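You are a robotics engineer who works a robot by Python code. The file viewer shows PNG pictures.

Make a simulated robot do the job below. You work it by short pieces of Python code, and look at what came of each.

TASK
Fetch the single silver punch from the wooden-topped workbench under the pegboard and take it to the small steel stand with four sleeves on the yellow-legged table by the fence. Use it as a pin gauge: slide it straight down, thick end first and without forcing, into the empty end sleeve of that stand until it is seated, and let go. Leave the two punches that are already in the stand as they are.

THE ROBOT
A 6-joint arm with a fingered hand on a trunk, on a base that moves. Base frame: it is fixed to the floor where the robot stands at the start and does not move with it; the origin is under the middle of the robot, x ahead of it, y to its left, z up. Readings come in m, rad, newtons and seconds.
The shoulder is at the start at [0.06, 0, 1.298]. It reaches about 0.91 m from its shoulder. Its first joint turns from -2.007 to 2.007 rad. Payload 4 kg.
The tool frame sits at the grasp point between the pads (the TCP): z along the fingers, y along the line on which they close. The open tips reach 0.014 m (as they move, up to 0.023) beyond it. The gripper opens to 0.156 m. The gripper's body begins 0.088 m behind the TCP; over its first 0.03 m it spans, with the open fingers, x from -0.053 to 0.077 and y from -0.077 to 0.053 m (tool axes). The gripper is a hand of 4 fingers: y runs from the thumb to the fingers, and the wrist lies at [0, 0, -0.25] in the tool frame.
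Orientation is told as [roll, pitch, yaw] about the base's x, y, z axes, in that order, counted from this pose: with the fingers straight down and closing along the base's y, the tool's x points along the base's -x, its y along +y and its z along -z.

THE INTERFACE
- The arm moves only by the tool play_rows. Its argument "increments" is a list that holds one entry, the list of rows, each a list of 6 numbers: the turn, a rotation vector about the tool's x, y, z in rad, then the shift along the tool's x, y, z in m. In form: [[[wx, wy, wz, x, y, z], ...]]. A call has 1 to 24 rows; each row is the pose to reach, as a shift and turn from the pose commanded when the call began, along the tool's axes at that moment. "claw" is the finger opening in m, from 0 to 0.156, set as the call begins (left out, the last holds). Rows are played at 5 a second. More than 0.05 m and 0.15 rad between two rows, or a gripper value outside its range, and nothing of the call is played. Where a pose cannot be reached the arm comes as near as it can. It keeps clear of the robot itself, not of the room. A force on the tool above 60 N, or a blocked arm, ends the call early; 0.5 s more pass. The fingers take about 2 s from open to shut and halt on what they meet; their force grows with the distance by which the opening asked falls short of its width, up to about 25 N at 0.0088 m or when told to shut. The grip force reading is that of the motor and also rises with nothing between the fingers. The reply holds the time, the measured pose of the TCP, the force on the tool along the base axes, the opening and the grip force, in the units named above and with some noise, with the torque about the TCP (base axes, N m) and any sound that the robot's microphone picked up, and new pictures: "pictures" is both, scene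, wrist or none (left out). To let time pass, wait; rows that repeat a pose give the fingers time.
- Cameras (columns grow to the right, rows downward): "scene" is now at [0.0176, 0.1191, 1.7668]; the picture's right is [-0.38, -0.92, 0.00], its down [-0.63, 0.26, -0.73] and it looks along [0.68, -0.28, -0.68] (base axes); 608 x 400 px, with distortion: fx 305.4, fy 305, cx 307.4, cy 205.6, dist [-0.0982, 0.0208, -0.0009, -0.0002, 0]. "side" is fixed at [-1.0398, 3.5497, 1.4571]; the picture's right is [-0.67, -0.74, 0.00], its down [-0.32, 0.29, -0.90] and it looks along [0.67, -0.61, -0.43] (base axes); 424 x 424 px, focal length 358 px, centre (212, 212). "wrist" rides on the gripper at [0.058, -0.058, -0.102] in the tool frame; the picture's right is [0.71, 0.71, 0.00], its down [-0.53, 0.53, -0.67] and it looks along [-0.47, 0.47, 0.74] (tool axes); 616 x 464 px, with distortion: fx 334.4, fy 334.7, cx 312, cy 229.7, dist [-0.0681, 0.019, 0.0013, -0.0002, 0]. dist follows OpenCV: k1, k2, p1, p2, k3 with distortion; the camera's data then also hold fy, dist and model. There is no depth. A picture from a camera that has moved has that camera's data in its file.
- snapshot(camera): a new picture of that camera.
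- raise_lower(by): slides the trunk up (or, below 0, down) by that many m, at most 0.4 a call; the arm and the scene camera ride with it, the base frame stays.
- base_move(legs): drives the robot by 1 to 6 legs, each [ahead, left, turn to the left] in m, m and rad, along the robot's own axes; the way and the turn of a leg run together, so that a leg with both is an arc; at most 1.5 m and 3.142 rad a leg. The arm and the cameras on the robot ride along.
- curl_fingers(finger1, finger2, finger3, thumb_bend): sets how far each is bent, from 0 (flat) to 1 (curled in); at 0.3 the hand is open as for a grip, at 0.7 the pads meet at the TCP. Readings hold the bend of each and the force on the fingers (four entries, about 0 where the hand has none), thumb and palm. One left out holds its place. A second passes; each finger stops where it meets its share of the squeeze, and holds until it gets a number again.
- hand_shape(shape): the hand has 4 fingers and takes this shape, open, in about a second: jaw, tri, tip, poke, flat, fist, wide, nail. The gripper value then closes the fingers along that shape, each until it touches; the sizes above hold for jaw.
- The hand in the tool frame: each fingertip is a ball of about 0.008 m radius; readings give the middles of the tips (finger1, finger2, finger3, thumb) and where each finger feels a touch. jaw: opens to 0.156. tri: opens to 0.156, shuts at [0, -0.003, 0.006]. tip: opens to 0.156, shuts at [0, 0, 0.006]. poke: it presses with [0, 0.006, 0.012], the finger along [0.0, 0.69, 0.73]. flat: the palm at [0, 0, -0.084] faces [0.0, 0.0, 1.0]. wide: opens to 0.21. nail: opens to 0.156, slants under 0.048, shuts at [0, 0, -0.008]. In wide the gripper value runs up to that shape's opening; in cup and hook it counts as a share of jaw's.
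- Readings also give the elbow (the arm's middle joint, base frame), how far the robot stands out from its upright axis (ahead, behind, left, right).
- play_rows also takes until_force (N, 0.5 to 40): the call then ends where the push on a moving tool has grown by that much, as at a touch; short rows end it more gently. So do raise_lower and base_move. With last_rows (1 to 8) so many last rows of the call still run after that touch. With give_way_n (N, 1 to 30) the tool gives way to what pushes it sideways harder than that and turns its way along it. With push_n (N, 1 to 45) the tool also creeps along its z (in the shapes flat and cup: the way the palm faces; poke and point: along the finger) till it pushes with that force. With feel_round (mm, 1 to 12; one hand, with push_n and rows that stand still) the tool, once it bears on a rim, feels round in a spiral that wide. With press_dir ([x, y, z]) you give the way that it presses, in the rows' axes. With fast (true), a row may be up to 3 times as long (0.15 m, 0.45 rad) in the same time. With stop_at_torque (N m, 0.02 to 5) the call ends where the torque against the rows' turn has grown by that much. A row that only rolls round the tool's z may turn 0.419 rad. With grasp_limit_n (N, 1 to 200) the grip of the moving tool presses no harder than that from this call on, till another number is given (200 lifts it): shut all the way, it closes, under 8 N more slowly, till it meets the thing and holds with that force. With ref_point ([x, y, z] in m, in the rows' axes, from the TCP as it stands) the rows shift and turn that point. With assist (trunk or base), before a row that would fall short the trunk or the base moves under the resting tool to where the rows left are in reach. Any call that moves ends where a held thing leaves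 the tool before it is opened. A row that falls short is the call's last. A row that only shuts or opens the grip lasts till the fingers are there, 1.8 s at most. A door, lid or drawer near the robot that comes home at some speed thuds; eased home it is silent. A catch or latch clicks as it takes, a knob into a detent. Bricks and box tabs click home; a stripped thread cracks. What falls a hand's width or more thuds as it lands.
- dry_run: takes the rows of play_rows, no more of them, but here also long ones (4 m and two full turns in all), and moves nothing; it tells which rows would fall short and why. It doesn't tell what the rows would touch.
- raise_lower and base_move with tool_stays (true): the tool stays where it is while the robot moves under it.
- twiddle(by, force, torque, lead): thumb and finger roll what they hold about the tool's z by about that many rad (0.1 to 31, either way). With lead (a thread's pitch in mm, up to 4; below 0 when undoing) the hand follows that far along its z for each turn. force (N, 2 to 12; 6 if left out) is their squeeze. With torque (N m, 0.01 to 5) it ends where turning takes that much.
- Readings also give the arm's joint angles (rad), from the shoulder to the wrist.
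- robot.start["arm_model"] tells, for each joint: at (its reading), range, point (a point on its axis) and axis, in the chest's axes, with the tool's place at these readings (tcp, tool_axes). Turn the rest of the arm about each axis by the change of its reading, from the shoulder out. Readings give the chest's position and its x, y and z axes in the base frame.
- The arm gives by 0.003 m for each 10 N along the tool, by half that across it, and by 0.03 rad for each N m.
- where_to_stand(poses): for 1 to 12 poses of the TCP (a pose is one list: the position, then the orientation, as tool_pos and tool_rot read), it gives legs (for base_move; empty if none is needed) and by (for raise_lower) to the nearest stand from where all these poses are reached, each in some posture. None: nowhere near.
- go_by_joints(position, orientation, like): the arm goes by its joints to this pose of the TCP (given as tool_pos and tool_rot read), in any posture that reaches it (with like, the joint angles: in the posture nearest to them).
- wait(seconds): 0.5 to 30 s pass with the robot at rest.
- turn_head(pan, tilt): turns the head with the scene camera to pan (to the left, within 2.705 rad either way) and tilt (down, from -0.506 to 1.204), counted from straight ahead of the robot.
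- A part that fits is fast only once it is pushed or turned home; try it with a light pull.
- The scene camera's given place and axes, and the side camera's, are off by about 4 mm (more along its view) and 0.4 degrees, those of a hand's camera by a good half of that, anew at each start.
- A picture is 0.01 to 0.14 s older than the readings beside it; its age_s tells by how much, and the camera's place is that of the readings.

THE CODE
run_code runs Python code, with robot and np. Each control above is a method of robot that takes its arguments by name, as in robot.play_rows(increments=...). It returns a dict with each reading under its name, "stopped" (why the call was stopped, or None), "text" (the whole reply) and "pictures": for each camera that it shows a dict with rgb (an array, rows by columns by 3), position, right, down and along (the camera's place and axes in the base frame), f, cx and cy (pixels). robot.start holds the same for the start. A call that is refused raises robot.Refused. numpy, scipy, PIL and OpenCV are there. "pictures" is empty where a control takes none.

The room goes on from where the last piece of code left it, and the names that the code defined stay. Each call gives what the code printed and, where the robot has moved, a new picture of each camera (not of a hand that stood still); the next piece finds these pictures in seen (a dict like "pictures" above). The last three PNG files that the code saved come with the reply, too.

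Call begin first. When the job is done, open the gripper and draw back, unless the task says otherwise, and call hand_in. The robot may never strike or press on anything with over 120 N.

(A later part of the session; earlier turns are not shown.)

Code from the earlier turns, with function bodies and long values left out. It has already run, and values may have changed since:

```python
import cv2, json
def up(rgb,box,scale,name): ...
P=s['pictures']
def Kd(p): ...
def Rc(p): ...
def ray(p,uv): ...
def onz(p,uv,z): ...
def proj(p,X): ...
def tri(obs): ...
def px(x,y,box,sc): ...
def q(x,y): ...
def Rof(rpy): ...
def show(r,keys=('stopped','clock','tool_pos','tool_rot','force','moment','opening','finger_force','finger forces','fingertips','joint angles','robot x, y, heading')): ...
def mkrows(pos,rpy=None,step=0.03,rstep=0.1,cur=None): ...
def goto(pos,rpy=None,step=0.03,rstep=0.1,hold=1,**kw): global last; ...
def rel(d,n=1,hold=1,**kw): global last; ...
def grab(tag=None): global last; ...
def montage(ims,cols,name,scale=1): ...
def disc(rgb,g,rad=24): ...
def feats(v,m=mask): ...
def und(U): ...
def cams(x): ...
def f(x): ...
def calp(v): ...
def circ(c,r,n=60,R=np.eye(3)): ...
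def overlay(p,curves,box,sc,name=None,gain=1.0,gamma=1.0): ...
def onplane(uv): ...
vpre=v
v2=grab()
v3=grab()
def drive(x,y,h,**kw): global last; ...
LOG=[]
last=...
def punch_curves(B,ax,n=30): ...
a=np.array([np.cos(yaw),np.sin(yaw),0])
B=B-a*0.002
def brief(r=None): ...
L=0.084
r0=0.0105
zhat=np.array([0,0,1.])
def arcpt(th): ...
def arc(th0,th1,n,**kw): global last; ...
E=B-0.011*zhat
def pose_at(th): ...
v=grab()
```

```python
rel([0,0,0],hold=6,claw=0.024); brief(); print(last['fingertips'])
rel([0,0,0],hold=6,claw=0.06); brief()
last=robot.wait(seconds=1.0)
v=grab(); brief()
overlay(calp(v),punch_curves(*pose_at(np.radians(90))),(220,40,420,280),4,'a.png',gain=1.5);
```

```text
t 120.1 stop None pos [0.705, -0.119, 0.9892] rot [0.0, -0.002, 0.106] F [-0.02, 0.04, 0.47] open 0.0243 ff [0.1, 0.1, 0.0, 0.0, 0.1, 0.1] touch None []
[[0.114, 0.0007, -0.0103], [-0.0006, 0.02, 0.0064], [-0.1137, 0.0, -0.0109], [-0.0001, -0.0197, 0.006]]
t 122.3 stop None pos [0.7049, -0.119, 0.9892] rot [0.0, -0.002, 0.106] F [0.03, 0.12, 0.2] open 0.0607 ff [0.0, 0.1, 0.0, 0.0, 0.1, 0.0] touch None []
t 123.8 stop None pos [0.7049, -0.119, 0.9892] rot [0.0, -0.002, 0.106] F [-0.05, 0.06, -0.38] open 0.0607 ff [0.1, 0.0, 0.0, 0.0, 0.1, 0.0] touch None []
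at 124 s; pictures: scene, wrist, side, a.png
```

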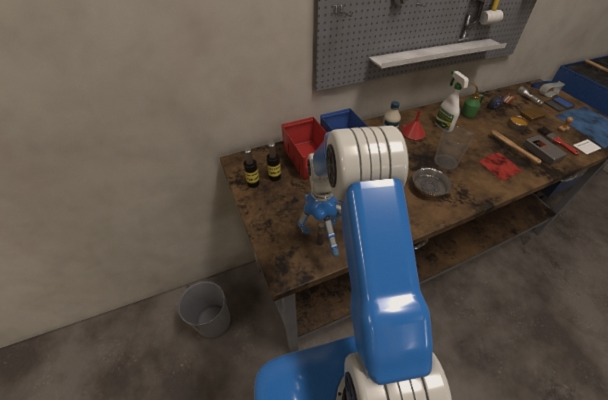

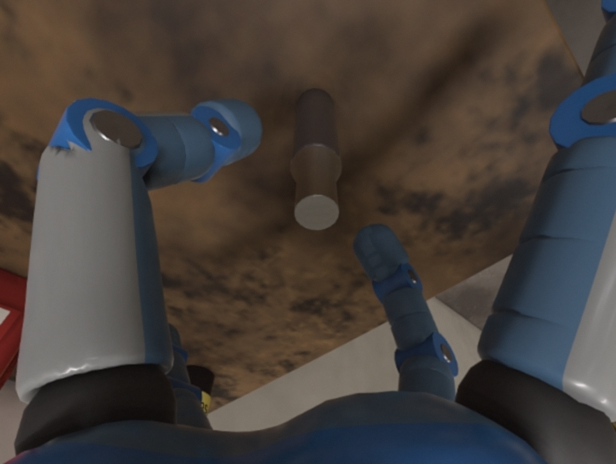

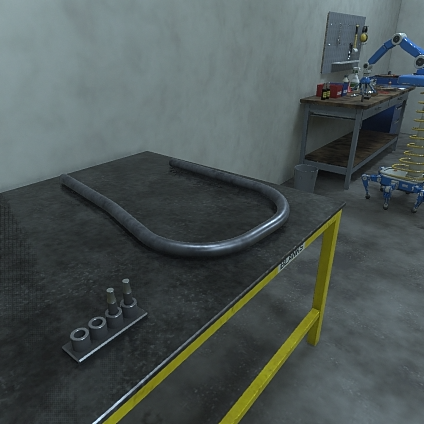

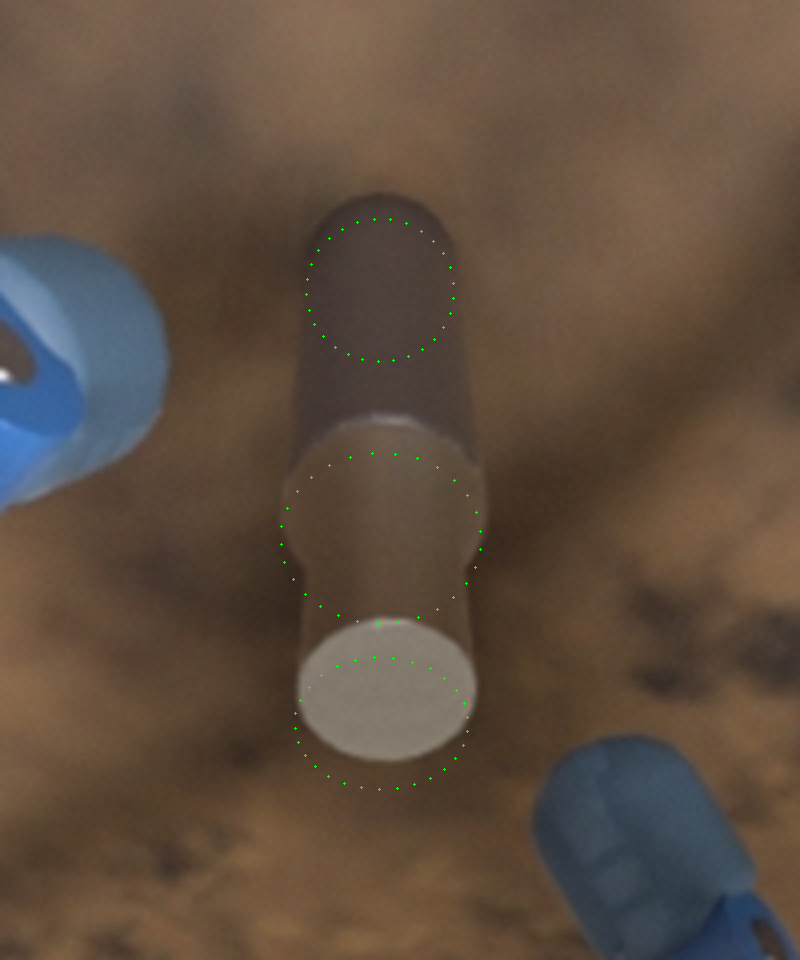

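```python
goto([0.704,-0.120,1.04],[0,0,0],step=0.012)
last=robot.hand_shape(shape='jaw')
rel([0,0,0],hold=8,claw=0.055); brief()
def topdisc(v,g,rad=34):
    pts=disc(v['p']['rgb'],(int(g[0]),int(g[1])),rad); e=cv2.fitEllipse(pts.astype(np.float32)); return np.array(e[0]),e[1]
v=grab(); c,ax_=topdisc(v,proj(calp(v),[0.703,-0.120,0.998])[0],24); o1=(calp(v),c); print(c,ax_,onz(calp(v),c,0.998))
goto([0.704,-0.120,0.995],[0,0,0],step=0.012,until_force=4)
v=grab(); c,ax_=topdisc(v,proj(calp(v),[0.703,-0.120,0.998])[0]); o2=(calp(v),c); print(c,ax_,onz(calp(v),c,0.998))
print(tri([o1,o2])); brief()
```

```text
t 130.2 stop None pos [0.7038, -0.1196, 1.0395] rot [0.001, -0.001, -0.001] F [0.01, -0.03, -0.11] open 0.0549 ff [0.0, 0.0, 0.1, 0.0, 0.0, 0.0] touch None []
[314.0544 146.2768] (30.793601989746094, 33.6164665222168) [ 0.7002 -0.122   0.998 ]
[316.9307 204.3438] (34.87996292114258, 42.67604446411133) [ 0.6999 -0.1211  0.998 ]
(array([ 0.6992, -0.1224,  0.9998]), [0.00038591464744936995, 0.00038591464744943153])
t 133.5 stop None pos [0.7042, -0.1195, 0.9948] rot [0.001, -0.001, -0.001] F [-0.28, -0.27, 0.44] open 0.0549 ff [0.1, 0.0, 0.0, 0.0, 0.0, 0.0] touch None []
at 134 s; pictures: scene, wrist, side
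```

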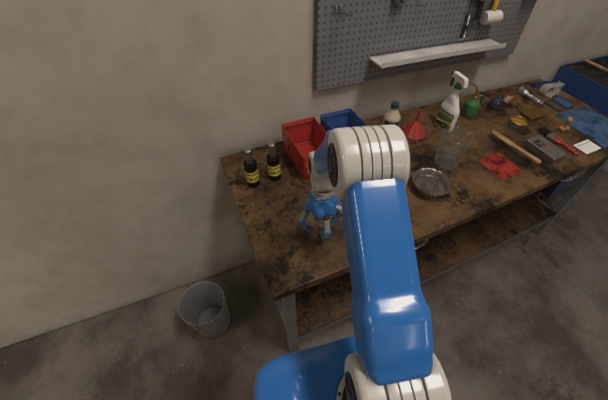

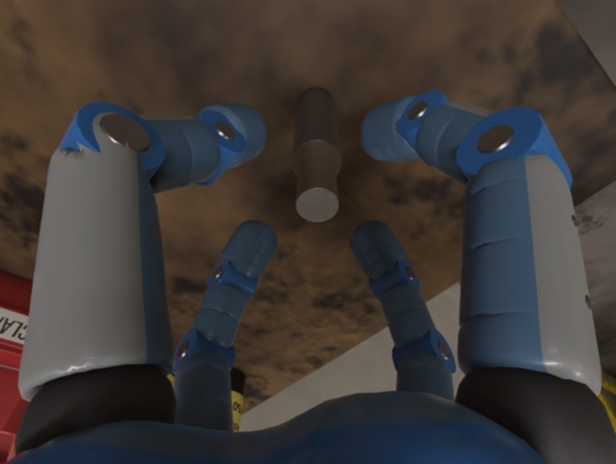

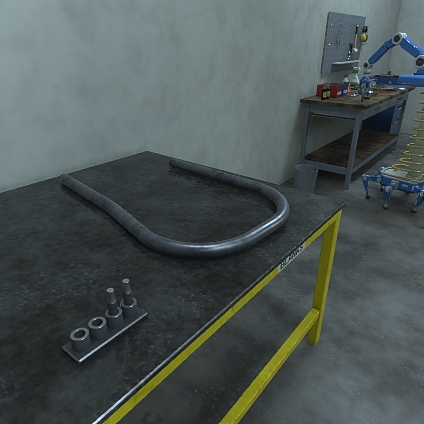

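```python
print('ref',topdisc(v2,(312,291),38),topdisc(vpre,(312,289),38),topdisc(v3,(312,291),38))
goto([0.7003,-0.1210,0.958],[0,0,0],step=0.008,until_force=4)
rel([0,0,0],hold=4,claw=0.034)
v=grab(); brief(); c,ax_=topdisc(v,(312,289),38); print(c,ax_,onz(calp(v),c,0.998))
```

```text
ref (array([312.0206, 291.2135]), (34.37467956542969, 53.359230041503906)) (array([312.3807, 288.8946]), (34.2375373840332, 53.029327392578125)) (array([311.9133, 291.1993]), (34.49956512451172, 53.26251983642578))
t 137.7 stop None pos [0.7009, -0.1198, 0.9588] rot [0.001, -0.001, -0.001] F [-0.08, -0.16, -0.36] open 0.0351 ff [0.0, 0.1, 0.0, 0.0, 0.0, 0.1] touch None []
[311.4664 289.5131] (34.52018356323242, 52.796783447265625) [ 0.701  -0.1197  0.998 ]
at 138 s; pictures: scene, wrist, side
```

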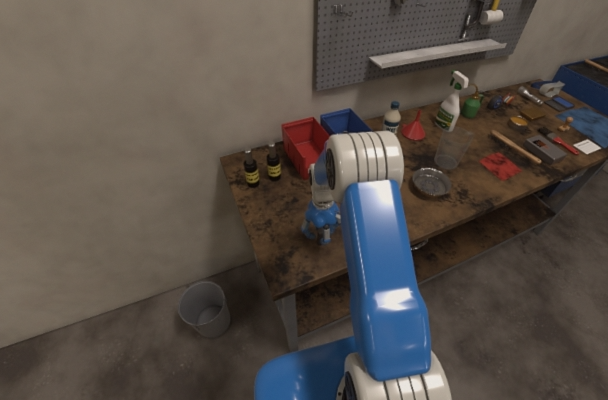

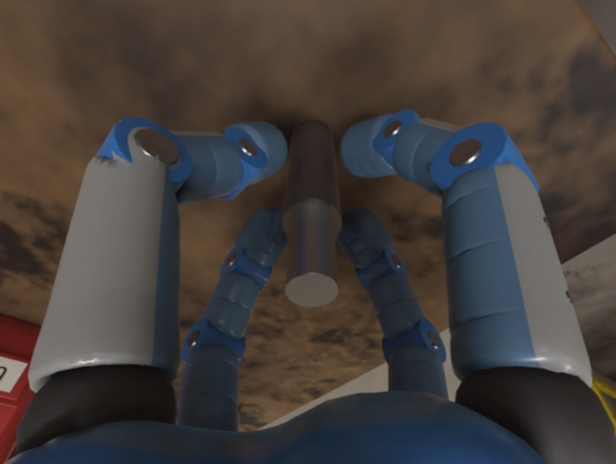

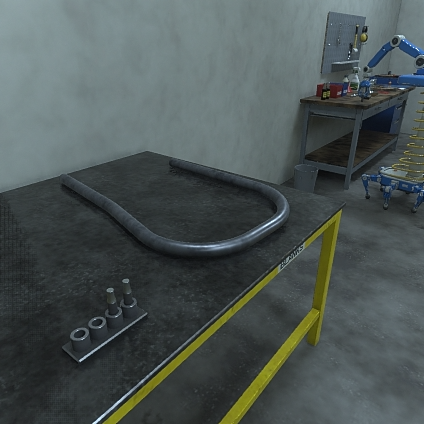

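```python
vstand=v
def chk(tag=''):
    v=grab()
    try: c,ax_=topdisc(v,(312,290),38)
    except Exception as ex: c,ax_=None,None
    print(tag,'disc',c,np.round(ax_,1) if ax_ else None,end=' '); brief(); return v
def held(): return last['opening']>0.012 and not last['stopped']
rel([0,0,0],hold=10,claw=0.0,grasp_limit_n=5); chk('5N')
rel([0,0,0],hold=5,grasp_limit_n=12); chk('12N')
rel([0,0,0.004],n=4,hold=2); chk('up')
for i in range(3):
    last=robot.wait(seconds=5); chk('wait')
    if not held(): break
print(last['fingertips'])
```

```text
5N disc [312.0188 288.9028] [34.7 52.7] t 141.4 stop None pos [0.701, -0.1198, 0.9588] rot [0.001, -0.001, -0.001] F [0.06, 0.44, 0.26] open 0.0172 ff [3.0, 4.2, 4.6, 0.1, 3.7, 0.0] touch [[0.0099, -0.0001, 0.0063], [-0.0011, 0.0103, 0.0074], [-0.0124, -0.0012, 0.0057], [0.0007, -0.011, 0.0054]] []
12N disc [310.7889 289.3878] [34.6 52.8] t 143.2 stop None pos [0.7011, -0.1198, 0.9586] rot [-0.001, -0.003, -0.001] F [0.37, 0.37, -0.07] open 0.017 ff [6.5, 7.8, 9.0, 0.1, 7.8, 0.1] touch [[0.0099, 0.0, 0.0058], [-0.0007, 0.0114, 0.0058], [-0.0109, -0.0007, 0.0062], [0.0005, -0.0105, 0.0061]] []
up disc [305.1024 284.8771] [47.6 55.5] t 145.3 stop None pos [0.6999, -0.1207, 0.962] rot [0.001, -0.001, -0.001] F [0.18, 0.54, -2.52] open 0.0169 ff [9.4, 10.8, 10.9, 0.1, 11.5, 0.0] touch [[0.0099, -0.0002, 0.0062], [-0.0013, 0.0112, 0.0062], [-0.0124, -0.0017, 0.006], [0.0003, -0.0115, 0.0056]] []
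wait disc [307.3512 284.7656] [47.3 54.6] t 150.8 stop None pos [0.7, -0.1207, 0.962] rot [0.001, -0.001, -0.001] F [0.27, 0.06, -2.72] open 0.0165 ff [9.0, 10.6, 11.2, 0.0, 11.3, 0.1] touch [[0.01, 0.0003, 0.0058], [-0.0007, 0.0109, 0.0054], [-0.011, -0.001, 0.0065], [-0.0001, -0.0106, 0.0067]] []
wait disc [308.9921 285.3875] [47.5 54.8] t 156.3 stop None pos [0.7, -0.1207, 0.962] rot [0.001, -0.001, -0.001] F [0.27, -0.14, -2.31] open 0.0173 ff [9.5, 11.3, 11.8, 0.0, 11.7, 0.0] touch [[0.0097, 0.0006, 0.006], [-0.0001, 0.0113, 0.0059], [-0.0103, -0.0007, 0.0062], [-0.0004, -0.0107, 0.0062]] []
wait disc [309.8438 290.571 ] [34.1 52.8] t 161.8 stop None pos [0.7, -0.1207, 0.962] rot [0.001, -0.001, -0.001] F [0.02, 0.46, -2.24] open 0.017 ff [9.6, 10.9, 11.8, 0.0, 11.0, 0.0] touch [[0.0097, -0.0004, 0.0058], [0.0001, 0.0119, 0.0055], [-0.0114, -0.0006, 0.0066], [-0.0003, -0.0112, 0.0055]] []
[[0.0151, 0.0007, 0.006], [0.0001, 0.0156, 0.0058], [-0.016, 0.0002, 0.006], [0.0, -0.0167, 0.006]]
at 162 s; pictures: scene, wrist, side
```

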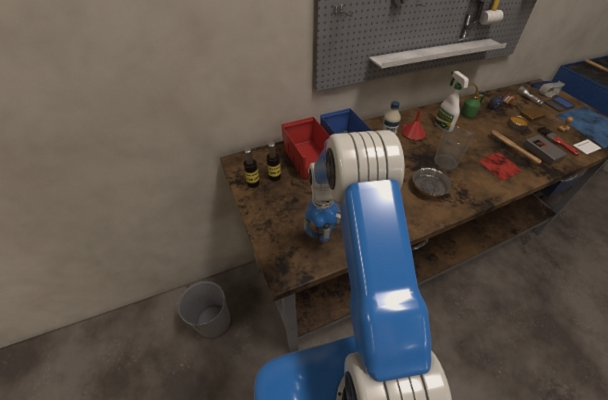

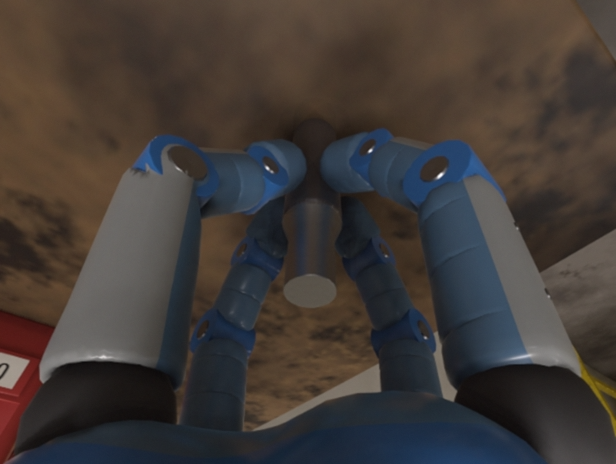

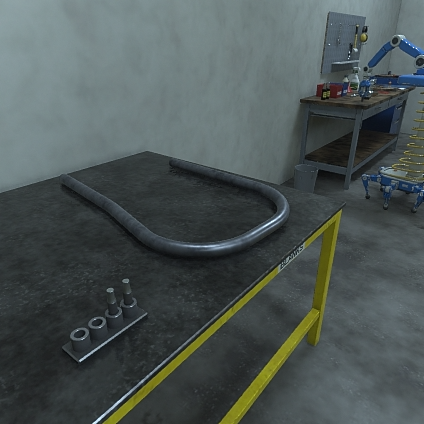

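```python
def topdisc(v,g,rad=38):
    rgb=v['p']['rgb'].astype(np.float32); g=np.array(g,float)
    ch=cv2.GaussianBlur((rgb[...,0]+rgb[...,1]+rgb[...,2])/3,(0,0),0.6)
    from scipy.ndimage import map_coordinates
    for it in range(3):
        pts=[]
        for t in np.linspace(0,2*np.pi,60,endpoint=False):
            d=np.array([np.cos(t)*26.5,np.sin(t)*17.2]); s=np.linspace(0.6,1.4,81)
            pr=map_coordinates(ch,[g[1]+d[1]*s,g[0]+d[0]*s],order=1)
            k=np.argmin(np.gradient(pr)); pts.append(g+d*s[k])
        pts=np.array(pts,np.float32); e=cv2.fitEllipse(pts); g=np.array(e[0])
    return g,e[1]
def prow(ds,**kw):
    global last
    Ra=Rof(last['tool_rot'])
    last=robot.play_rows(increments=[[list(map(float,np.r_[0,0,0,Ra.T@np.array(d,float)])) for d in ds]],**kw); LOG.append(last); return last
chk('0')
prow([[0.015,0,0],[0.03,0,0],[0.015,0,0],[0,0,0],[0,0.015,0],[0,0,0],[0,-0.015,0],[0,0,0],[0,0,0]]); brief(); chk('lat')
if held():
    prow([[0,0,0.02],[0,0,0.02],[0,0,0.01],[0,0,0.002],[0,0,0.002],[0,0,0.022],[0,0,0.022],[0,0,0.01],[0,0,0.002],[0,0,0.0],[0,0,0.0]]); brief(); chk('vert')
```

```text
0 disc [308.6557 289.6312] [34.  53.2] t 162.4 stop None pos [0.7, -0.1207, 0.962] rot [0.001, -0.001, -0.001] F [-0.2, -0.01, -2.35] open 0.0169 ff [9.5, 11.4, 11.8, 0.0, 11.4, 0.1] touch [[0.0095, 0.0002, 0.0057], [0.0001, 0.0111, 0.0059], [-0.0105, -0.0009, 0.0058], [0.0004, -0.0116, 0.0063]] []
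t 164.9 stop None pos [0.7022, -0.1204, 0.9614] rot [-0.006, 0.003, -0.002] F [0.0, 0.2, -2.9] open 0.0169 ff [9.5, 11.2, 11.8, 0.1, 11.7, 0.0] touch [[0.0098, -0.0001, 0.0054], [-0.0006, 0.0114, 0.0057], [-0.0104, -0.0005, 0.0051], [0.0004, -0.0116, 0.0057]] []
lat disc [308.549  289.4594] [34.2 53.1] t 165.4 stop None pos [0.7021, -0.1207, 0.9613] rot [-0.006, 0.003, -0.002] F [-0.15, 0.19, -2.86] open 0.0169 ff [9.4, 11.3, 11.8, 0.0, 11.7, 0.0] touch [[0.01, -0.0001, 0.0063], [0.0005, 0.0116, 0.0058], [-0.0114, -0.001, 0.0061], [0.0002, -0.0116, 0.0057]] []
t 168.1 stop None pos [0.7002, -0.1209, 0.9622] rot [-0.006, 0.003, -0.002] F [0.3, -0.2, -3.1] open 0.0169 ff [8.9, 11.2, 11.4, 0.0, 11.5, 0.1] touch [[0.0103, -0.0003, 0.0054], [-0.0004, 0.0106, 0.006], [-0.0114, -0.0013, 0.0062], [0.0004, -0.0112, 0.0067]] []
vert disc [308.28   289.6809] [33.9 53. ] t 168.6 stop None pos [0.7003, -0.1209, 0.9623] rot [-0.006, 0.003, -0.002] F [0.06, -0.12, -2.51] open 0.0169 ff [8.9, 11.1, 11.5, 0.0, 11.6, 0.0] touch [[0.0106, 0.0001, 0.0066], [-0.0017, 0.0115, 0.0055], [-0.0112, -0.0009, 0.0055], [0.0007, -0.0115, 0.0056]] []
at 169 s; pictures: scene, wrist, side
```

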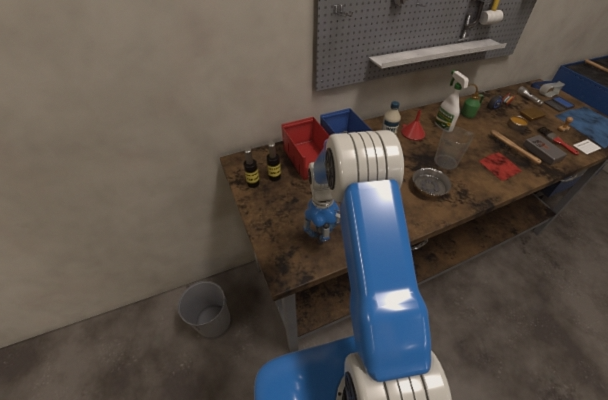

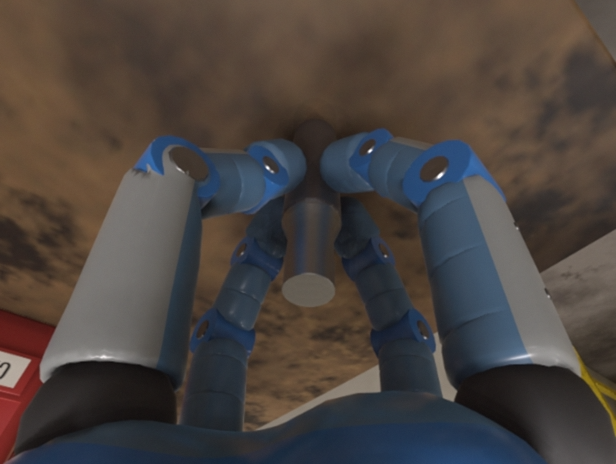

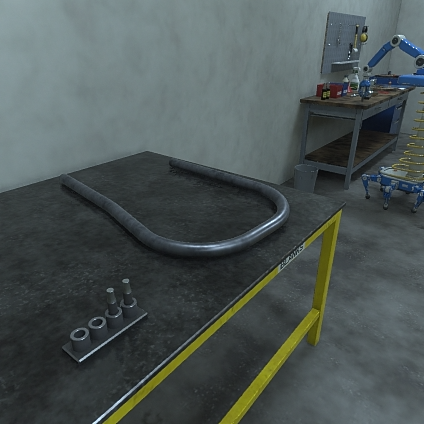

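```python
rel([0,0,-0.012],n=12,hold=0,until_force=8); brief(); chk('press')
rel([0,0,0],hold=8,grasp_limit_n=20); chk('20N')
last=robot.wait(seconds=4); chk('20N')
print(last['fingertips'],last['finger_force'])
```

```text
t 171.1 stop stopped in row 10: the force on the tool changed by as much as was asked; the commanded pose now lies on the row's line, as far along as the tool got pos [0.7009, -0.121, 0.9578] rot [-0.006, 0.003, -0.002] F [-0.4, -0.1, -1.1] open 0.0172 ff [9.7, 11.6, 11.9, 0.0, 11.6, 0.1] touch [[0.0104, 0.0, 0.006], [-0.0006, 0.0113, 0.0061], [-0.0113, -0.0003, 0.0059], [-0.0005, -0.0114, 0.0062]] []
press disc [310.4947 289.8916] [34.1 53.2] t 171.6 stop None pos [0.7007, -0.1209, 0.9578] rot [-0.006, 0.003, -0.002] F [-0.38, -0.27, 0.16] open 0.0172 ff [9.5, 11.4, 12.0, 0.1, 11.7, 0.0] touch [[0.0101, -0.0003, 0.0054], [-0.0012, 0.0113, 0.0059], [-0.0113, -0.0015, 0.0059], [0.0002, -0.0113, 0.0055]] []
20N disc [311.8946 291.661 ] [33.7 53.4] t 174.5 stop None pos [0.7008, -0.1209, 0.9574] rot [-0.007, 0.002, -0.001] F [-0.02, 0.01, -0.97] open 0.0175 ff [16.3, 18.6, 19.4, 0.0, 19.2, 0.0] touch [[0.0102, -0.0002, 0.0062], [-0.0007, 0.0118, 0.0057], [-0.0109, -0.0003, 0.0057], [-0.0001, -0.01, 0.0046]] []
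20N disc [311.2733 290.8821] [33.7 53.5] t 179.0 stop None pos [0.7008, -0.121, 0.9575] rot [-0.007, 0.002, -0.001] F [0.04, -0.18, -0.5] open 0.0169 ff [16.2, 18.0, 19.0, 0.0, 18.4, 0.0] touch [[0.0099, 0.0009, 0.0059], [-0.0011, 0.0115, 0.0074], [-0.0109, -0.0005, 0.0067], [0.0003, -0.0102, 0.0056]] []
[[0.0151, 0.0007, 0.006], [0.0001, 0.0156, 0.0058], [-0.0156, -0.0002, 0.0057], [0.0003, -0.0141, 0.0059]] 20.1
at 179 s; pictures: scene, wrist, side
```

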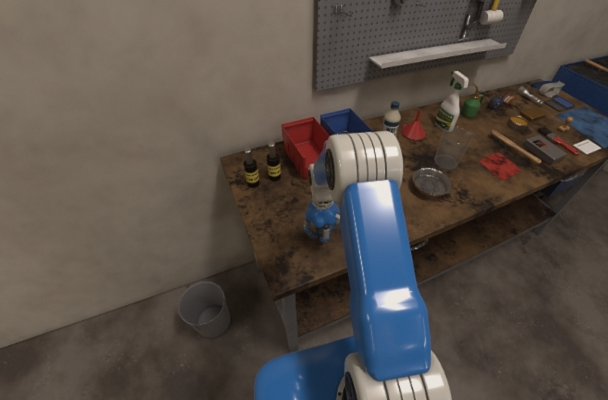

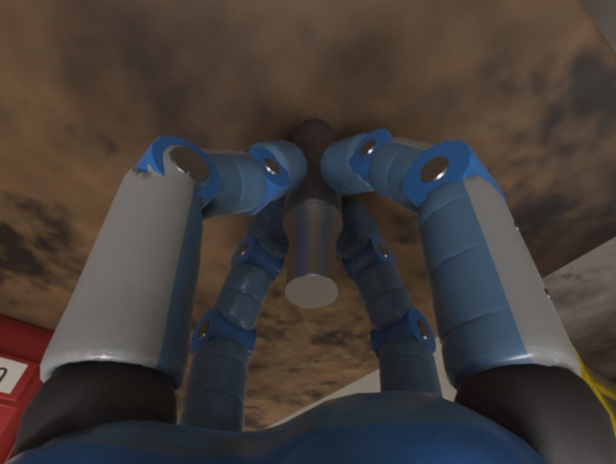

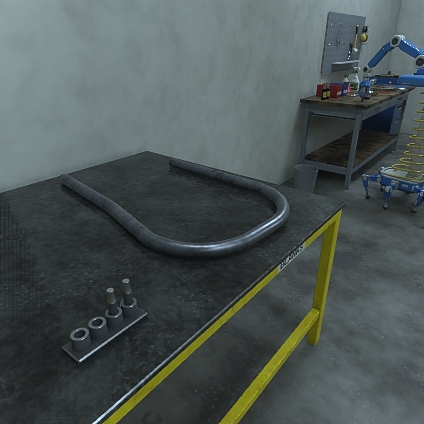

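```python
rel([0,0,0.006],n=6); chk('up')
if held(): goto([0.745,-0.12,0.964],[0,0,0],step=0.006); chk('in')
for i in range(6):
    if not held(): break
    r=rel([0,0,0.022],n=6); LOG.append(r)
    if r['stopped']: print(r['text']); break
    chk('lift%d'%i)
```

```text
up disc [311.5704 291.8203] [33.5 53.1] t 181.5 stop None pos [0.7005, -0.12, 0.9625] rot [-0.007, 0.002, -0.001] F [-0.32, -0.1, -1.96] open 0.0173 ff [16.3, 19.2, 18.8, 0.1, 19.4, 0.0] touch [[0.0101, 0.0003, 0.0062], [0.0002, 0.0109, 0.0058], [-0.0105, 0.0002, 0.0064], [0.0001, -0.0098, 0.0052]] []
in disc [311.5708 291.813 ] [33.4 53. ] t 184.3 stop None pos [0.7446, -0.1211, 0.9643] rot [0.002, 0.002, 0.0] F [-0.05, -0.46, -2.64] open 0.0173 ff [16.3, 19.3, 18.8, 0.1, 19.3, 0.0] touch [[0.0104, -0.0001, 0.006], [-0.0003, 0.0106, 0.006], [-0.0114, -0.0002, 0.0062], [0.0, -0.01, 0.0045]] []
lift0 disc [311.3823 291.8554] [33.3 53.3] t 186.8 stop None pos [0.7452, -0.121, 0.9877] rot [0.002, 0.002, 0.0] F [0.27, 0.1, -2.49] open 0.0173 ff [16.0, 19.3, 18.7, 0.0, 19.4, 0.0] touch [[0.0096, -0.0001, 0.0061], [-0.0002, 0.0107, 0.0066], [-0.0116, 0.0, 0.0062], [-0.0006, -0.0095, 0.0044]] []
lift1 disc [311.1314 291.5594] [33.7 53.3] t 189.2 stop None pos [0.7441, -0.1217, 1.0076] rot [0.002, 0.002, 0.0] F [0.11, -0.22, -2.85] open 0.0173 ff [16.4, 20.0, 18.4, 0.0, 19.7, 0.0] touch [[0.01, -0.0003, 0.0061], [-0.0004, 0.0117, 0.0063], [-0.0112, -0.0002, 0.0064], [-0.0005, -0.0103, 0.005]] []
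lift2 disc [309.14   290.1524] [33.9 53.4] t 191.7 stop None pos [0.7456, -0.1201, 1.0317] rot [0.002, 0.002, 0.0] F [-0.23, 0.18, -2.49] open 0.0169 ff [15.9, 19.3, 18.5, 0.1, 18.5, 0.0] touch [[0.0108, -0.0005, 0.006], [-0.0003, 0.0112, 0.0062], [-0.0112, -0.0013, 0.0064], [-0.0001, -0.011, 0.0054]] []
lift3 disc [309.6606 290.4643] [34.3 54.4] t 194.2 stop None pos [0.7458, -0.1217, 1.0524] rot [0.002, 0.002, 0.0] F [-0.02, -0.1, -2.04] open 0.017 ff [15.9, 19.5, 18.5, 0.0, 19.2, 0.1] touch [[0.0102, 0.0003, 0.0063], [-0.0008, 0.0115, 0.0065], [-0.0111, -0.0015, 0.0055], [-0.0001, -0.0104, 0.0065]] []
lift4 disc [310.7292 289.9945] [33.8 53.7] t 196.6 stop None pos [0.7454, -0.1208, 1.0747] rot [0.002, 0.002, 0.0] F [-0.23, -0.1, -2.32] open 0.017 ff [16.4, 19.8, 19.0, 0.1, 19.4, 0.0] touch [[0.0098, -0.0005, 0.0059], [0.0002, 0.011, 0.0058], [-0.011, -0.0002, 0.005], [-0.0003, -0.0102, 0.0062]] []
lift5 disc [312.5999 291.2428] [34.9 60.2] t 199.1 stop None pos [0.7453, -0.1227, 1.0975] rot [0.002, 0.002, 0.0] F [0.23, -0.25, -2.59] open 0.017 ff [15.9, 19.8, 18.6, 0.0, 19.6, 0.0] touch [[0.0103, 0.0004, 0.0062], [-0.0002, 0.0107, 0.0056], [-0.0107, 0.0004, 0.0057], [-0.0003, -0.0107, 0.006]] []
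at 199 s; pictures: scene, wrist, side
```

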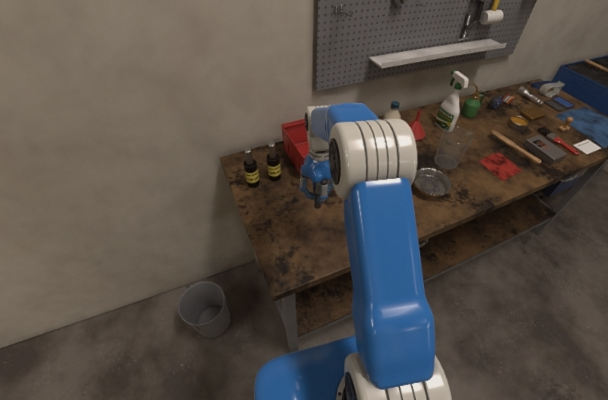

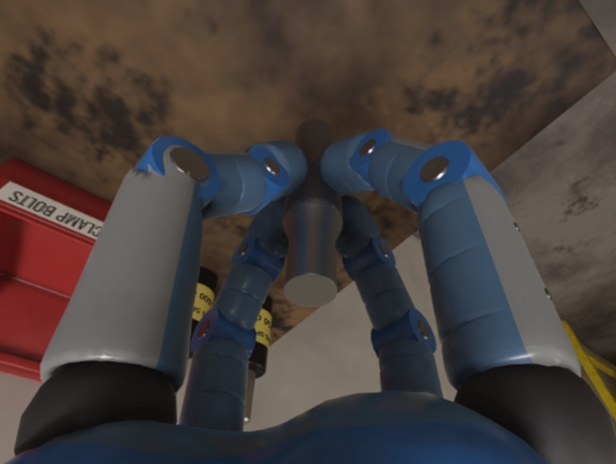

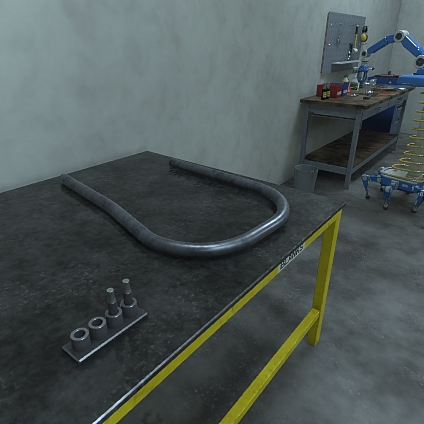

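```python
last=robot.wait(seconds=6); chk('wait')
if held(): goto([0.745,-0.12,1.02],[0,0,0],step=0.008); chk('down')
if held(): last=robot.base_move(legs=[[-0.06,0.0,0]]); brief(); chk('base')
```

```text
wait disc [313.3081 292.8205] [34.7 59.9] t 205.6 stop None pos [0.7452, -0.1227, 1.0975] rot [0.002, 0.002, 0.0] F [-0.13, -0.15, -2.43] open 0.0177 ff [16.1, 20.3, 19.1, 0.0, 20.2, 0.0] touch [[0.01, 0.0006, 0.0055], [-0.0002, 0.011, 0.0062], [-0.0105, -0.0004, 0.006], [0.0001, -0.0094, 0.005]] []
down disc [310.7773 291.6501] [33.4 53.5] t 208.8 stop None pos [0.7459, -0.1182, 1.0183] rot [0.002, 0.002, 0.0] F [0.03, 0.17, -2.32] open 0.0178 ff [16.2, 19.8, 19.1, 0.0, 19.4, 0.0] touch [[0.0097, -0.0004, 0.0065], [-0.0006, 0.0102, 0.006], [-0.0108, 0.0001, 0.0069], [0.0003, -0.01, 0.0053]] []
t 211.0 stop None pos [0.6855, -0.1177, 1.0187] rot [0.002, 0.002, -0.001] F [0.1, 0.3, -1.9] open 0.0181 ff [16.8, 19.5, 18.9, 0.0, 19.1, 0.1] touch [[0.0101, 0.0001, 0.0058], [0.0004, 0.0111, 0.0065], [-0.0119, -0.0008, 0.0059], [0.0005, -0.0105, 0.0051]] []
base disc [310.9138 291.6786] [33.5 53.5] t 211.5 stop None pos [0.6855, -0.1177, 1.0189] rot [0.002, 0.002, -0.001] F [0.26, -0.34, -2.57] open 0.0177 ff [16.7, 19.3, 19.0, 0.0, 19.1, 0.0] touch [[0.0104, -0.0002, 0.0062], [-0.0005, 0.0107, 0.0065], [-0.0109, -0.0001, 0.0054], [0.0002, -0.011, 0.0055]] []
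at 212 s; pictures: scene, wrist, side
```

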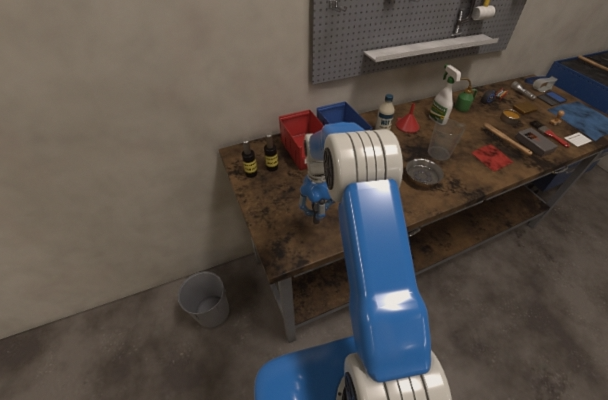

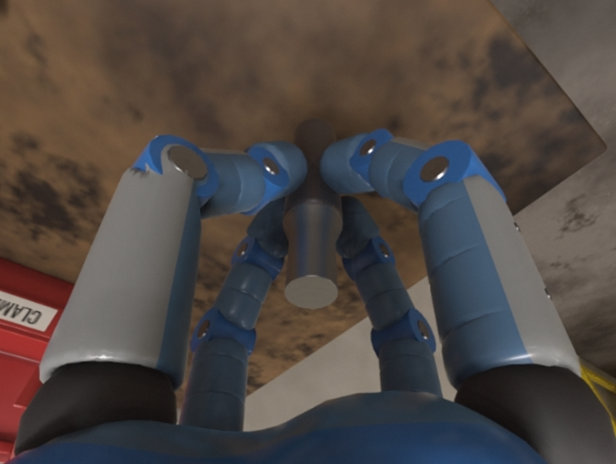

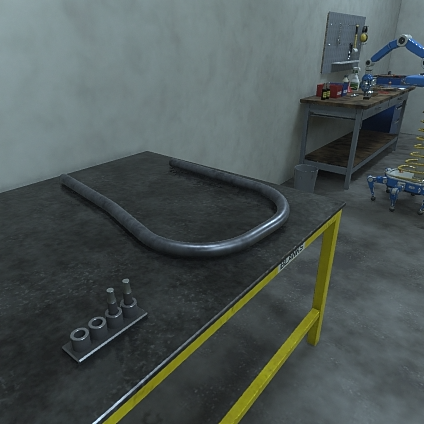

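```python
goto([0.55,-0.10,1.04],[0,0,0],step=0.008); chk('in')
if held():
    last=robot.turn_head(pan=1.8,tilt=0.85)
    drive(-0.25,0.25,0.156); LOG.append(last); brief(); chk('leg1')
print(last['robot x, y, heading'],last['stands out'])
```

```text
in disc [311.7952 293.337 ] [37.4 53.8] t 216.4 stop None pos [0.5503, -0.1013, 1.0409] rot [0.002, 0.002, -0.001] F [-0.28, 0.04, -2.61] open 0.0177 ff [16.5, 19.2, 19.2, 0.0, 19.0, 0.0] touch [[0.0102, 0.0002, 0.006], [0.0002, 0.01, 0.0067], [-0.0119, 0.0, 0.0063], [0.0006, -0.0112, 0.0047]] []
t 224.1 stop None pos [0.2102, 0.2604, 1.0413] rot [0.002, 0.0, 0.161] F [0.0, -0.4, -2.8] open 0.0175 ff [17.1, 19.0, 18.9, 0.1, 19.1, 0.1] touch [[0.0096, 0.0002, 0.0064], [-0.0003, 0.0108, 0.0068], [-0.0112, -0.0005, 0.0059], [-0.0001, -0.0115, 0.0054]] []
leg1 disc [309.2227 293.7199] [38.5 58. ] t 224.6 stop None pos [0.2101, 0.2608, 1.0412] rot [0.002, 0.0, 0.161] F [-0.19, 0.01, -2.42] open 0.0175 ff [17.1, 19.0, 18.9, 0.0, 19.1, 0.0] touch [[0.0096, 0.0002, 0.006], [-0.0007, 0.0106, 0.006], [-0.011, -0.001, 0.0055], [0.0002, -0.011, 0.0043]] []
[-0.2689, 0.2298, 0.154] [0.539, 0.325, 0.383, 0.371]
at 225 s; pictures: scene, wrist, side
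```

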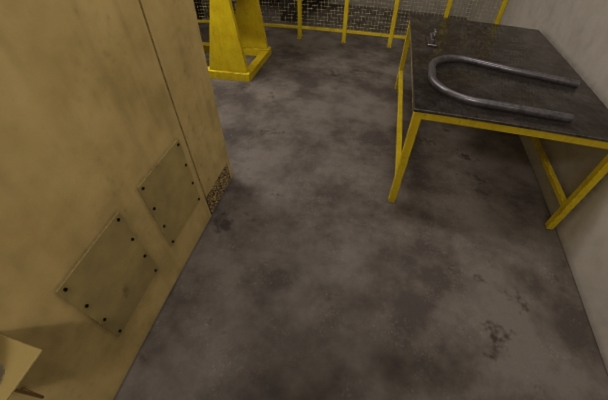

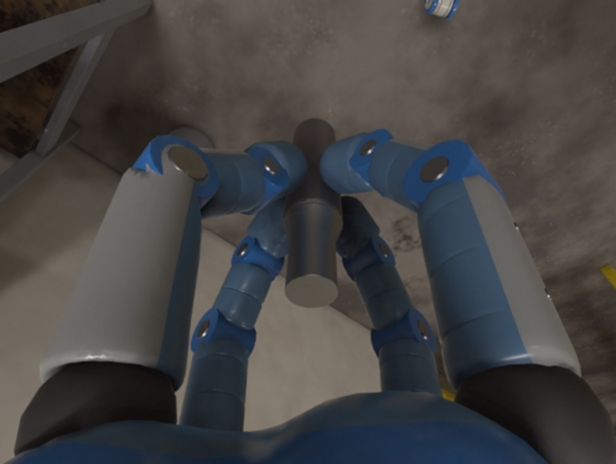

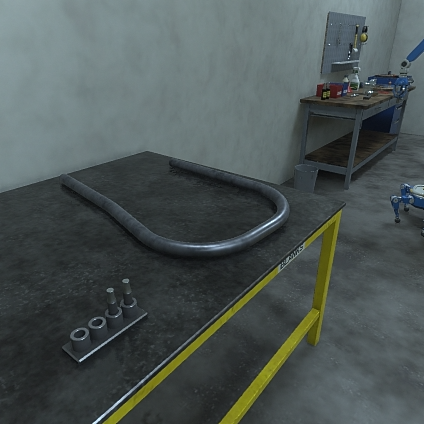

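```python
drive(-0.84,1.25,0.156); LOG.append(last); sc=last['pictures']['scene']; brief(); chk('leg2')
last=robot.turn_head(pan=1.57,tilt=0.9); sc=last['pictures']['scene']
print(last['robot x, y, heading'],last['stands out'])
up(sc['rgb'],(0,0,608,400),1.7,'a.png')
```

```text
t 239.5 stop None pos [-0.3577, 1.2834, 1.0409] rot [0.002, 0.0, 0.148] F [0.1, -0.6, -3.1] open 0.0167 ff [17.4, 18.1, 18.8, 0.0, 18.1, 0.1] touch [[0.0097, 0.0003, 0.0058], [-0.0003, 0.0114, 0.0056], [-0.0111, -0.0003, 0.0058], [0.0005, -0.0103, 0.0059]] []
leg2 disc [311.6952 290.214 ] [33.2 53.4] t 240.0 stop None pos [-0.3579, 1.2835, 1.041] rot [0.002, 0.0, 0.148] F [0.62, 0.0, -2.22] open 0.0167 ff [17.4, 18.2, 18.9, 0.1, 18.1, 0.1] touch [[0.01, 0.0, 0.0065], [-0.0006, 0.0108, 0.0064], [-0.0108, -0.0003, 0.006], [0.0001, -0.0104, 0.0063]] []
[-0.8421, 1.2551, 0.143] [0.539, 0.325, 0.383, 0.372]
at 241 s; pictures: scene, wrist, side, a.png
```

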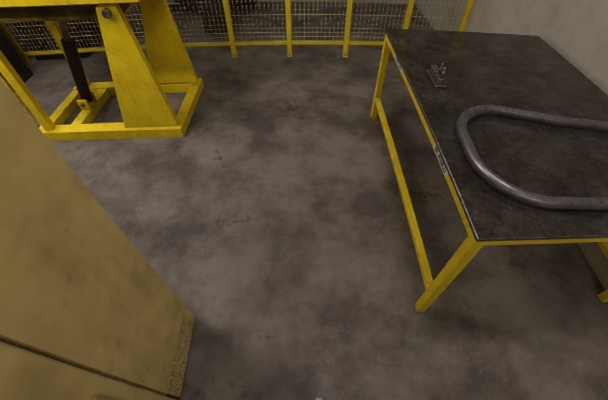

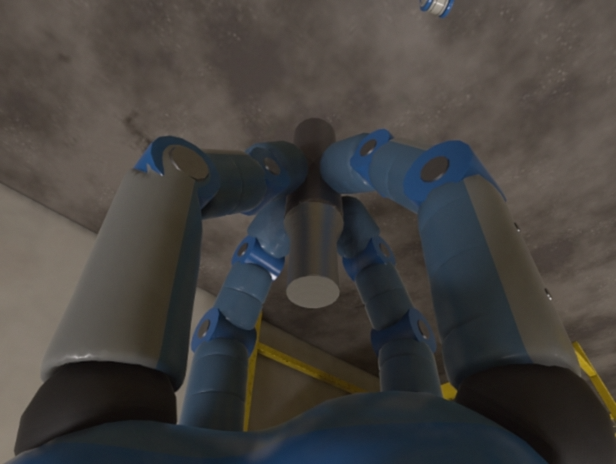

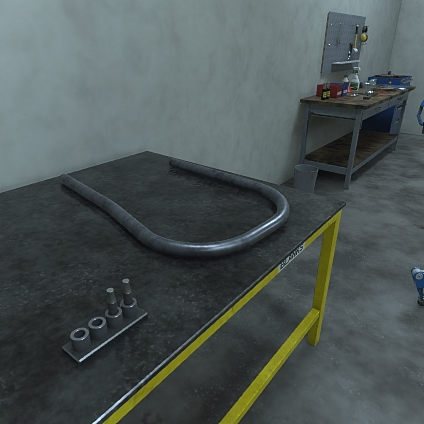

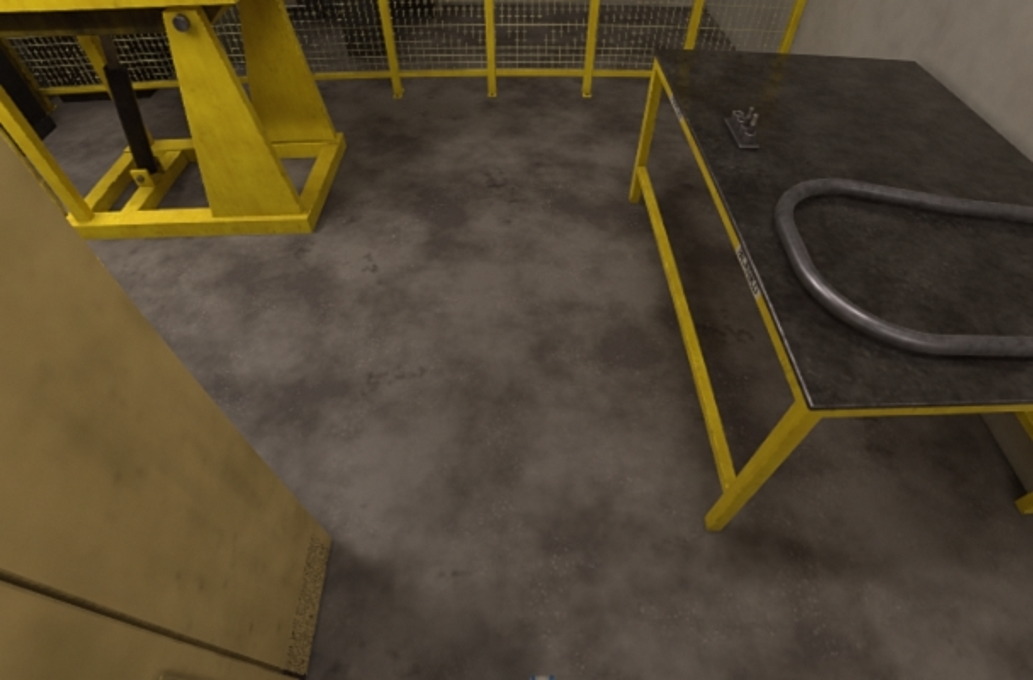

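```python
cA=onz(sc,q(809,407),0.812); cB=onz(sc,q(656,50),0.812)
print(cA,cB,np.arctan2(*(cB-cA)[[1,0]])-np.pi/2,'leg',onz(sc,q(711,530),0),onz(sc,q(632,202),0),'mach',onz(sc,q(333,541),0),'stand',onz(sc,q(749,148),0.82))
drive(-1.02,2.2,0.156); LOG.append(last); brief(); chk('leg3'); print(last['robot x, y, heading'])
if held():
    last=robot.turn_head(pan=1.0,tilt=0.95)
    drive(-1.10,2.9,0.156); LOG.append(last); brief(); sc=last['pictures']['scene']; chk('leg4'); print(last['robot x, y, heading'])
```

```text
[-0.3936  2.1442  0.812 ] [-0.6846  4.0488  0.812 ] 0.15159778866245355 leg [-0.3742  2.1574  0.    ] [-0.6728  4.0004  0.    ] mach [-1.652   1.9335  0.    ] stand [-0.3851  3.2117  0.82  ]
t 254.3 stop None pos [-0.5477, 2.2282, 1.039] rot [0.002, -0.001, 0.169] F [-0.6, -0.4, -2.1] open 0.0164 ff [17.7, 18.3, 18.6, 0.0, 18.4, 0.0] touch [[0.0096, 0.0001, 0.0065], [0.0009, 0.0113, 0.0062], [-0.0107, -0.0002, 0.006], [0.0006, -0.0102, 0.006]] []
leg3 disc [311.9611 290.479 ] [32.5 54.1] t 254.8 stop None pos [-0.5476, 2.2283, 1.0389] rot [0.002, -0.001, 0.169] F [-0.34, 0.02, -2.42] open 0.0164 ff [17.7, 18.6, 18.4, 0.0, 18.2, 0.0] touch [[0.0099, 0.0007, 0.0063], [0.001, 0.0102, 0.0057], [-0.0112, 0.0001, 0.0061], [-0.0006, -0.0092, 0.0063]] []
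[-1.0247, 2.1906, 0.166]
t 266.4 stop None pos [-0.6167, 2.9363, 1.0402] rot [0.001, 0.002, 0.154] F [0.2, -0.6, -2.0] open 0.0169 ff [18.4, 18.4, 18.5, 0.0, 18.3, 0.1] touch [[0.0099, -0.0005, 0.0068], [-0.0002, 0.0108, 0.0068], [-0.011, 0.0, 0.0061], [-0.0001, -0.0099, 0.0059]] []
leg4 disc [312.5315 291.54  ] [33.1 54.5] t 266.9 stop None pos [-0.6167, 2.9365, 1.0402] rot [0.001, 0.002, 0.154] F [0.19, -0.04, -2.51] open 0.0169 ff [18.4, 18.6, 18.5, 0.0, 18.3, 0.1] touch [[0.0099, -0.0006, 0.0065], [-0.0007, 0.0109, 0.0065], [-0.0109, 0.0007, 0.0062], [-0.0005, -0.0103, 0.0061]] []
[-1.0973, 2.9062, 0.151]
at 267 s; pictures: scene, wrist, side
```

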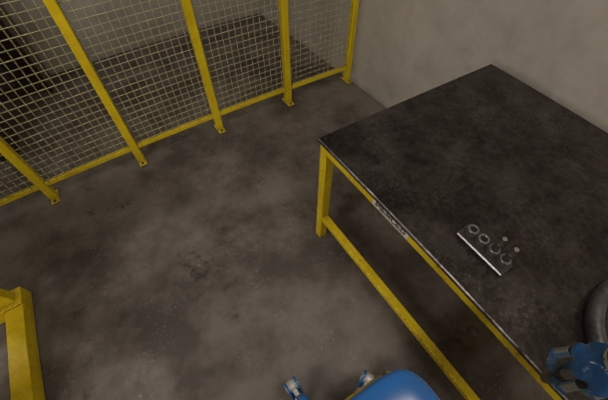

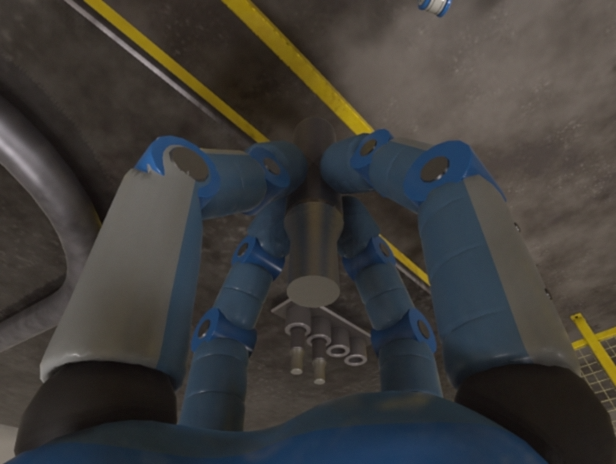

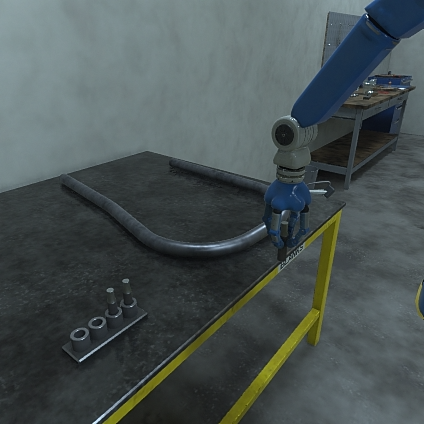

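```python
v=grab()
S,res=tri([(sc,(473,230)),(P['side'],px(277,518,(40,260),7)),(calp(v),(356,360))]); print(S,res)
print('edge',onz(sc,(320,140),0.812),onz(sc,(560,398),0.812))
h=0.153; U=np.array([np.cos(h),np.sin(h),0]); W=np.array([-np.sin(h),np.cos(h),0])
print('sleeve from edge',(S-onz(sc,(320,140),0.812))@U)
tgt=S-0.62*U-0.16*W; print(tgt)
drive(tgt[0],tgt[1],h); brief(); chk('leg5'); print(last['robot x, y, heading'],last['stands out'])
last=robot.turn_head(pan=0.3,tilt=1.05)
```

```text
[-0.4015  3.3634  0.8657] [0.005834643095845225, 0.005027898840523124, 0.00126351896823911]
edge [-0.6766  4.0367  0.812 ] [-0.5018  2.8363  0.812 ]
sleeve from edge 0.16925189932631554
[-0.9899  3.1108  0.8657]
t 271.1 stop None pos [-0.5103, 3.1417, 1.04] rot [0.001, 0.002, 0.156] F [-0.1, -1.0, -2.8] open 0.017 ff [18.5, 18.3, 18.5, 0.0, 18.1, 0.1] touch [[0.0099, 0.0003, 0.0064], [0.0001, 0.0108, 0.0059], [-0.0118, -0.0001, 0.0066], [-0.0003, -0.0105, 0.0057]] []
leg5 disc [311.9147 289.7958] [33.  62.8] t 271.6 stop None pos [-0.5101, 3.1416, 1.04] rot [0.001, 0.002, 0.156] F [0.05, 0.24, -2.74] open 0.017 ff [18.5, 18.4, 18.5, 0.0, 18.2, 0.0] touch [[0.0104, 0.0, 0.0062], [-0.0005, 0.0114, 0.0064], [-0.0118, -0.0004, 0.0059], [-0.0002, -0.0098, 0.0056]] []
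[-0.9908, 3.1064, 0.151] [0.539, 0.322, 0.376, 0.372]
at 273 s; pictures: scene, wrist, side
```

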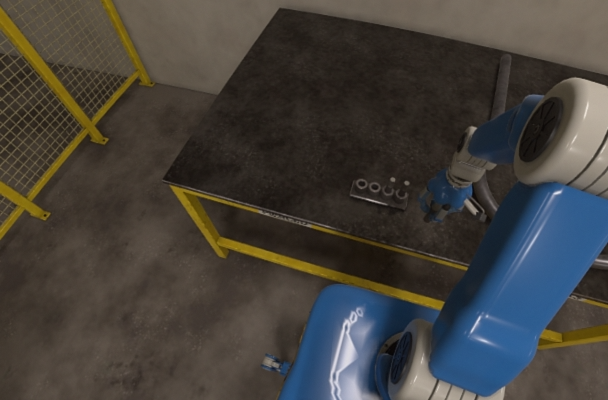

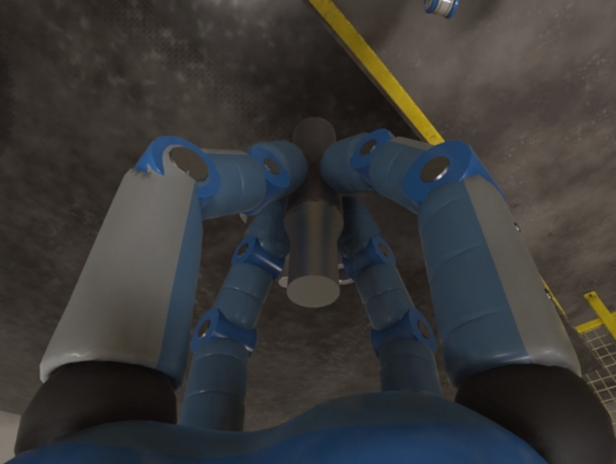

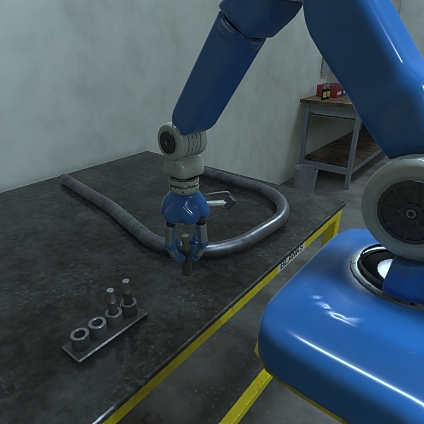

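```python
Yw=h+0.35
print(robot.dry_run(increments=[mkrows([S[0],S[1],0.88],[0,0,Yw])])['text'])
goto([S[0]-0.01,S[1]-0.1,1.04],[0,0,Yw],step=0.01,rstep=0.05); brief()
if held(): goto([S[0],S[1]+0.01,1.03],[0,0,Yw],step=0.008); 
sv=[chk('over')]
up(sv[0]['p']['rgb'],(200,0,420,170),5,'a.png')
```

```text
every row is in reach
fingertips at the last pose, as now bent (base frame): [[-0.416, 3.356, 0.874], [-0.411, 3.377, 0.874], [-0.389, 3.371, 0.874], [-0.396, 3.35, 0.874]]
t 277.1 stop None pos [-0.4122, 3.263, 1.0405] rot [-0.002, -0.001, 0.499] F [0.3, 0.2, -2.6] open 0.017 ff [18.4, 18.2, 18.5, 0.1, 18.1, 0.0] touch [[0.0098, 0.0001, 0.0059], [0.0001, 0.0106, 0.0054], [-0.0109, -0.0009, 0.0053], [-0.0005, -0.0097, 0.0059]] []
over disc [313.215  290.1351] [33.5 54.2] t 281.1 stop None pos [-0.4023, 3.3746, 1.031] rot [0.005, -0.002, 0.509] F [-0.24, 0.46, -2.48] open 0.017 ff [18.4, 18.2, 18.5, 0.0, 18.1, 0.1] touch [[0.0103, -0.0001, 0.0062], [0.0, 0.0117, 0.0063], [-0.0113, -0.0004, 0.0066], [-0.0003, -0.0098, 0.0062]] []
at 281 s; pictures: scene, wrist, side, a.png
```

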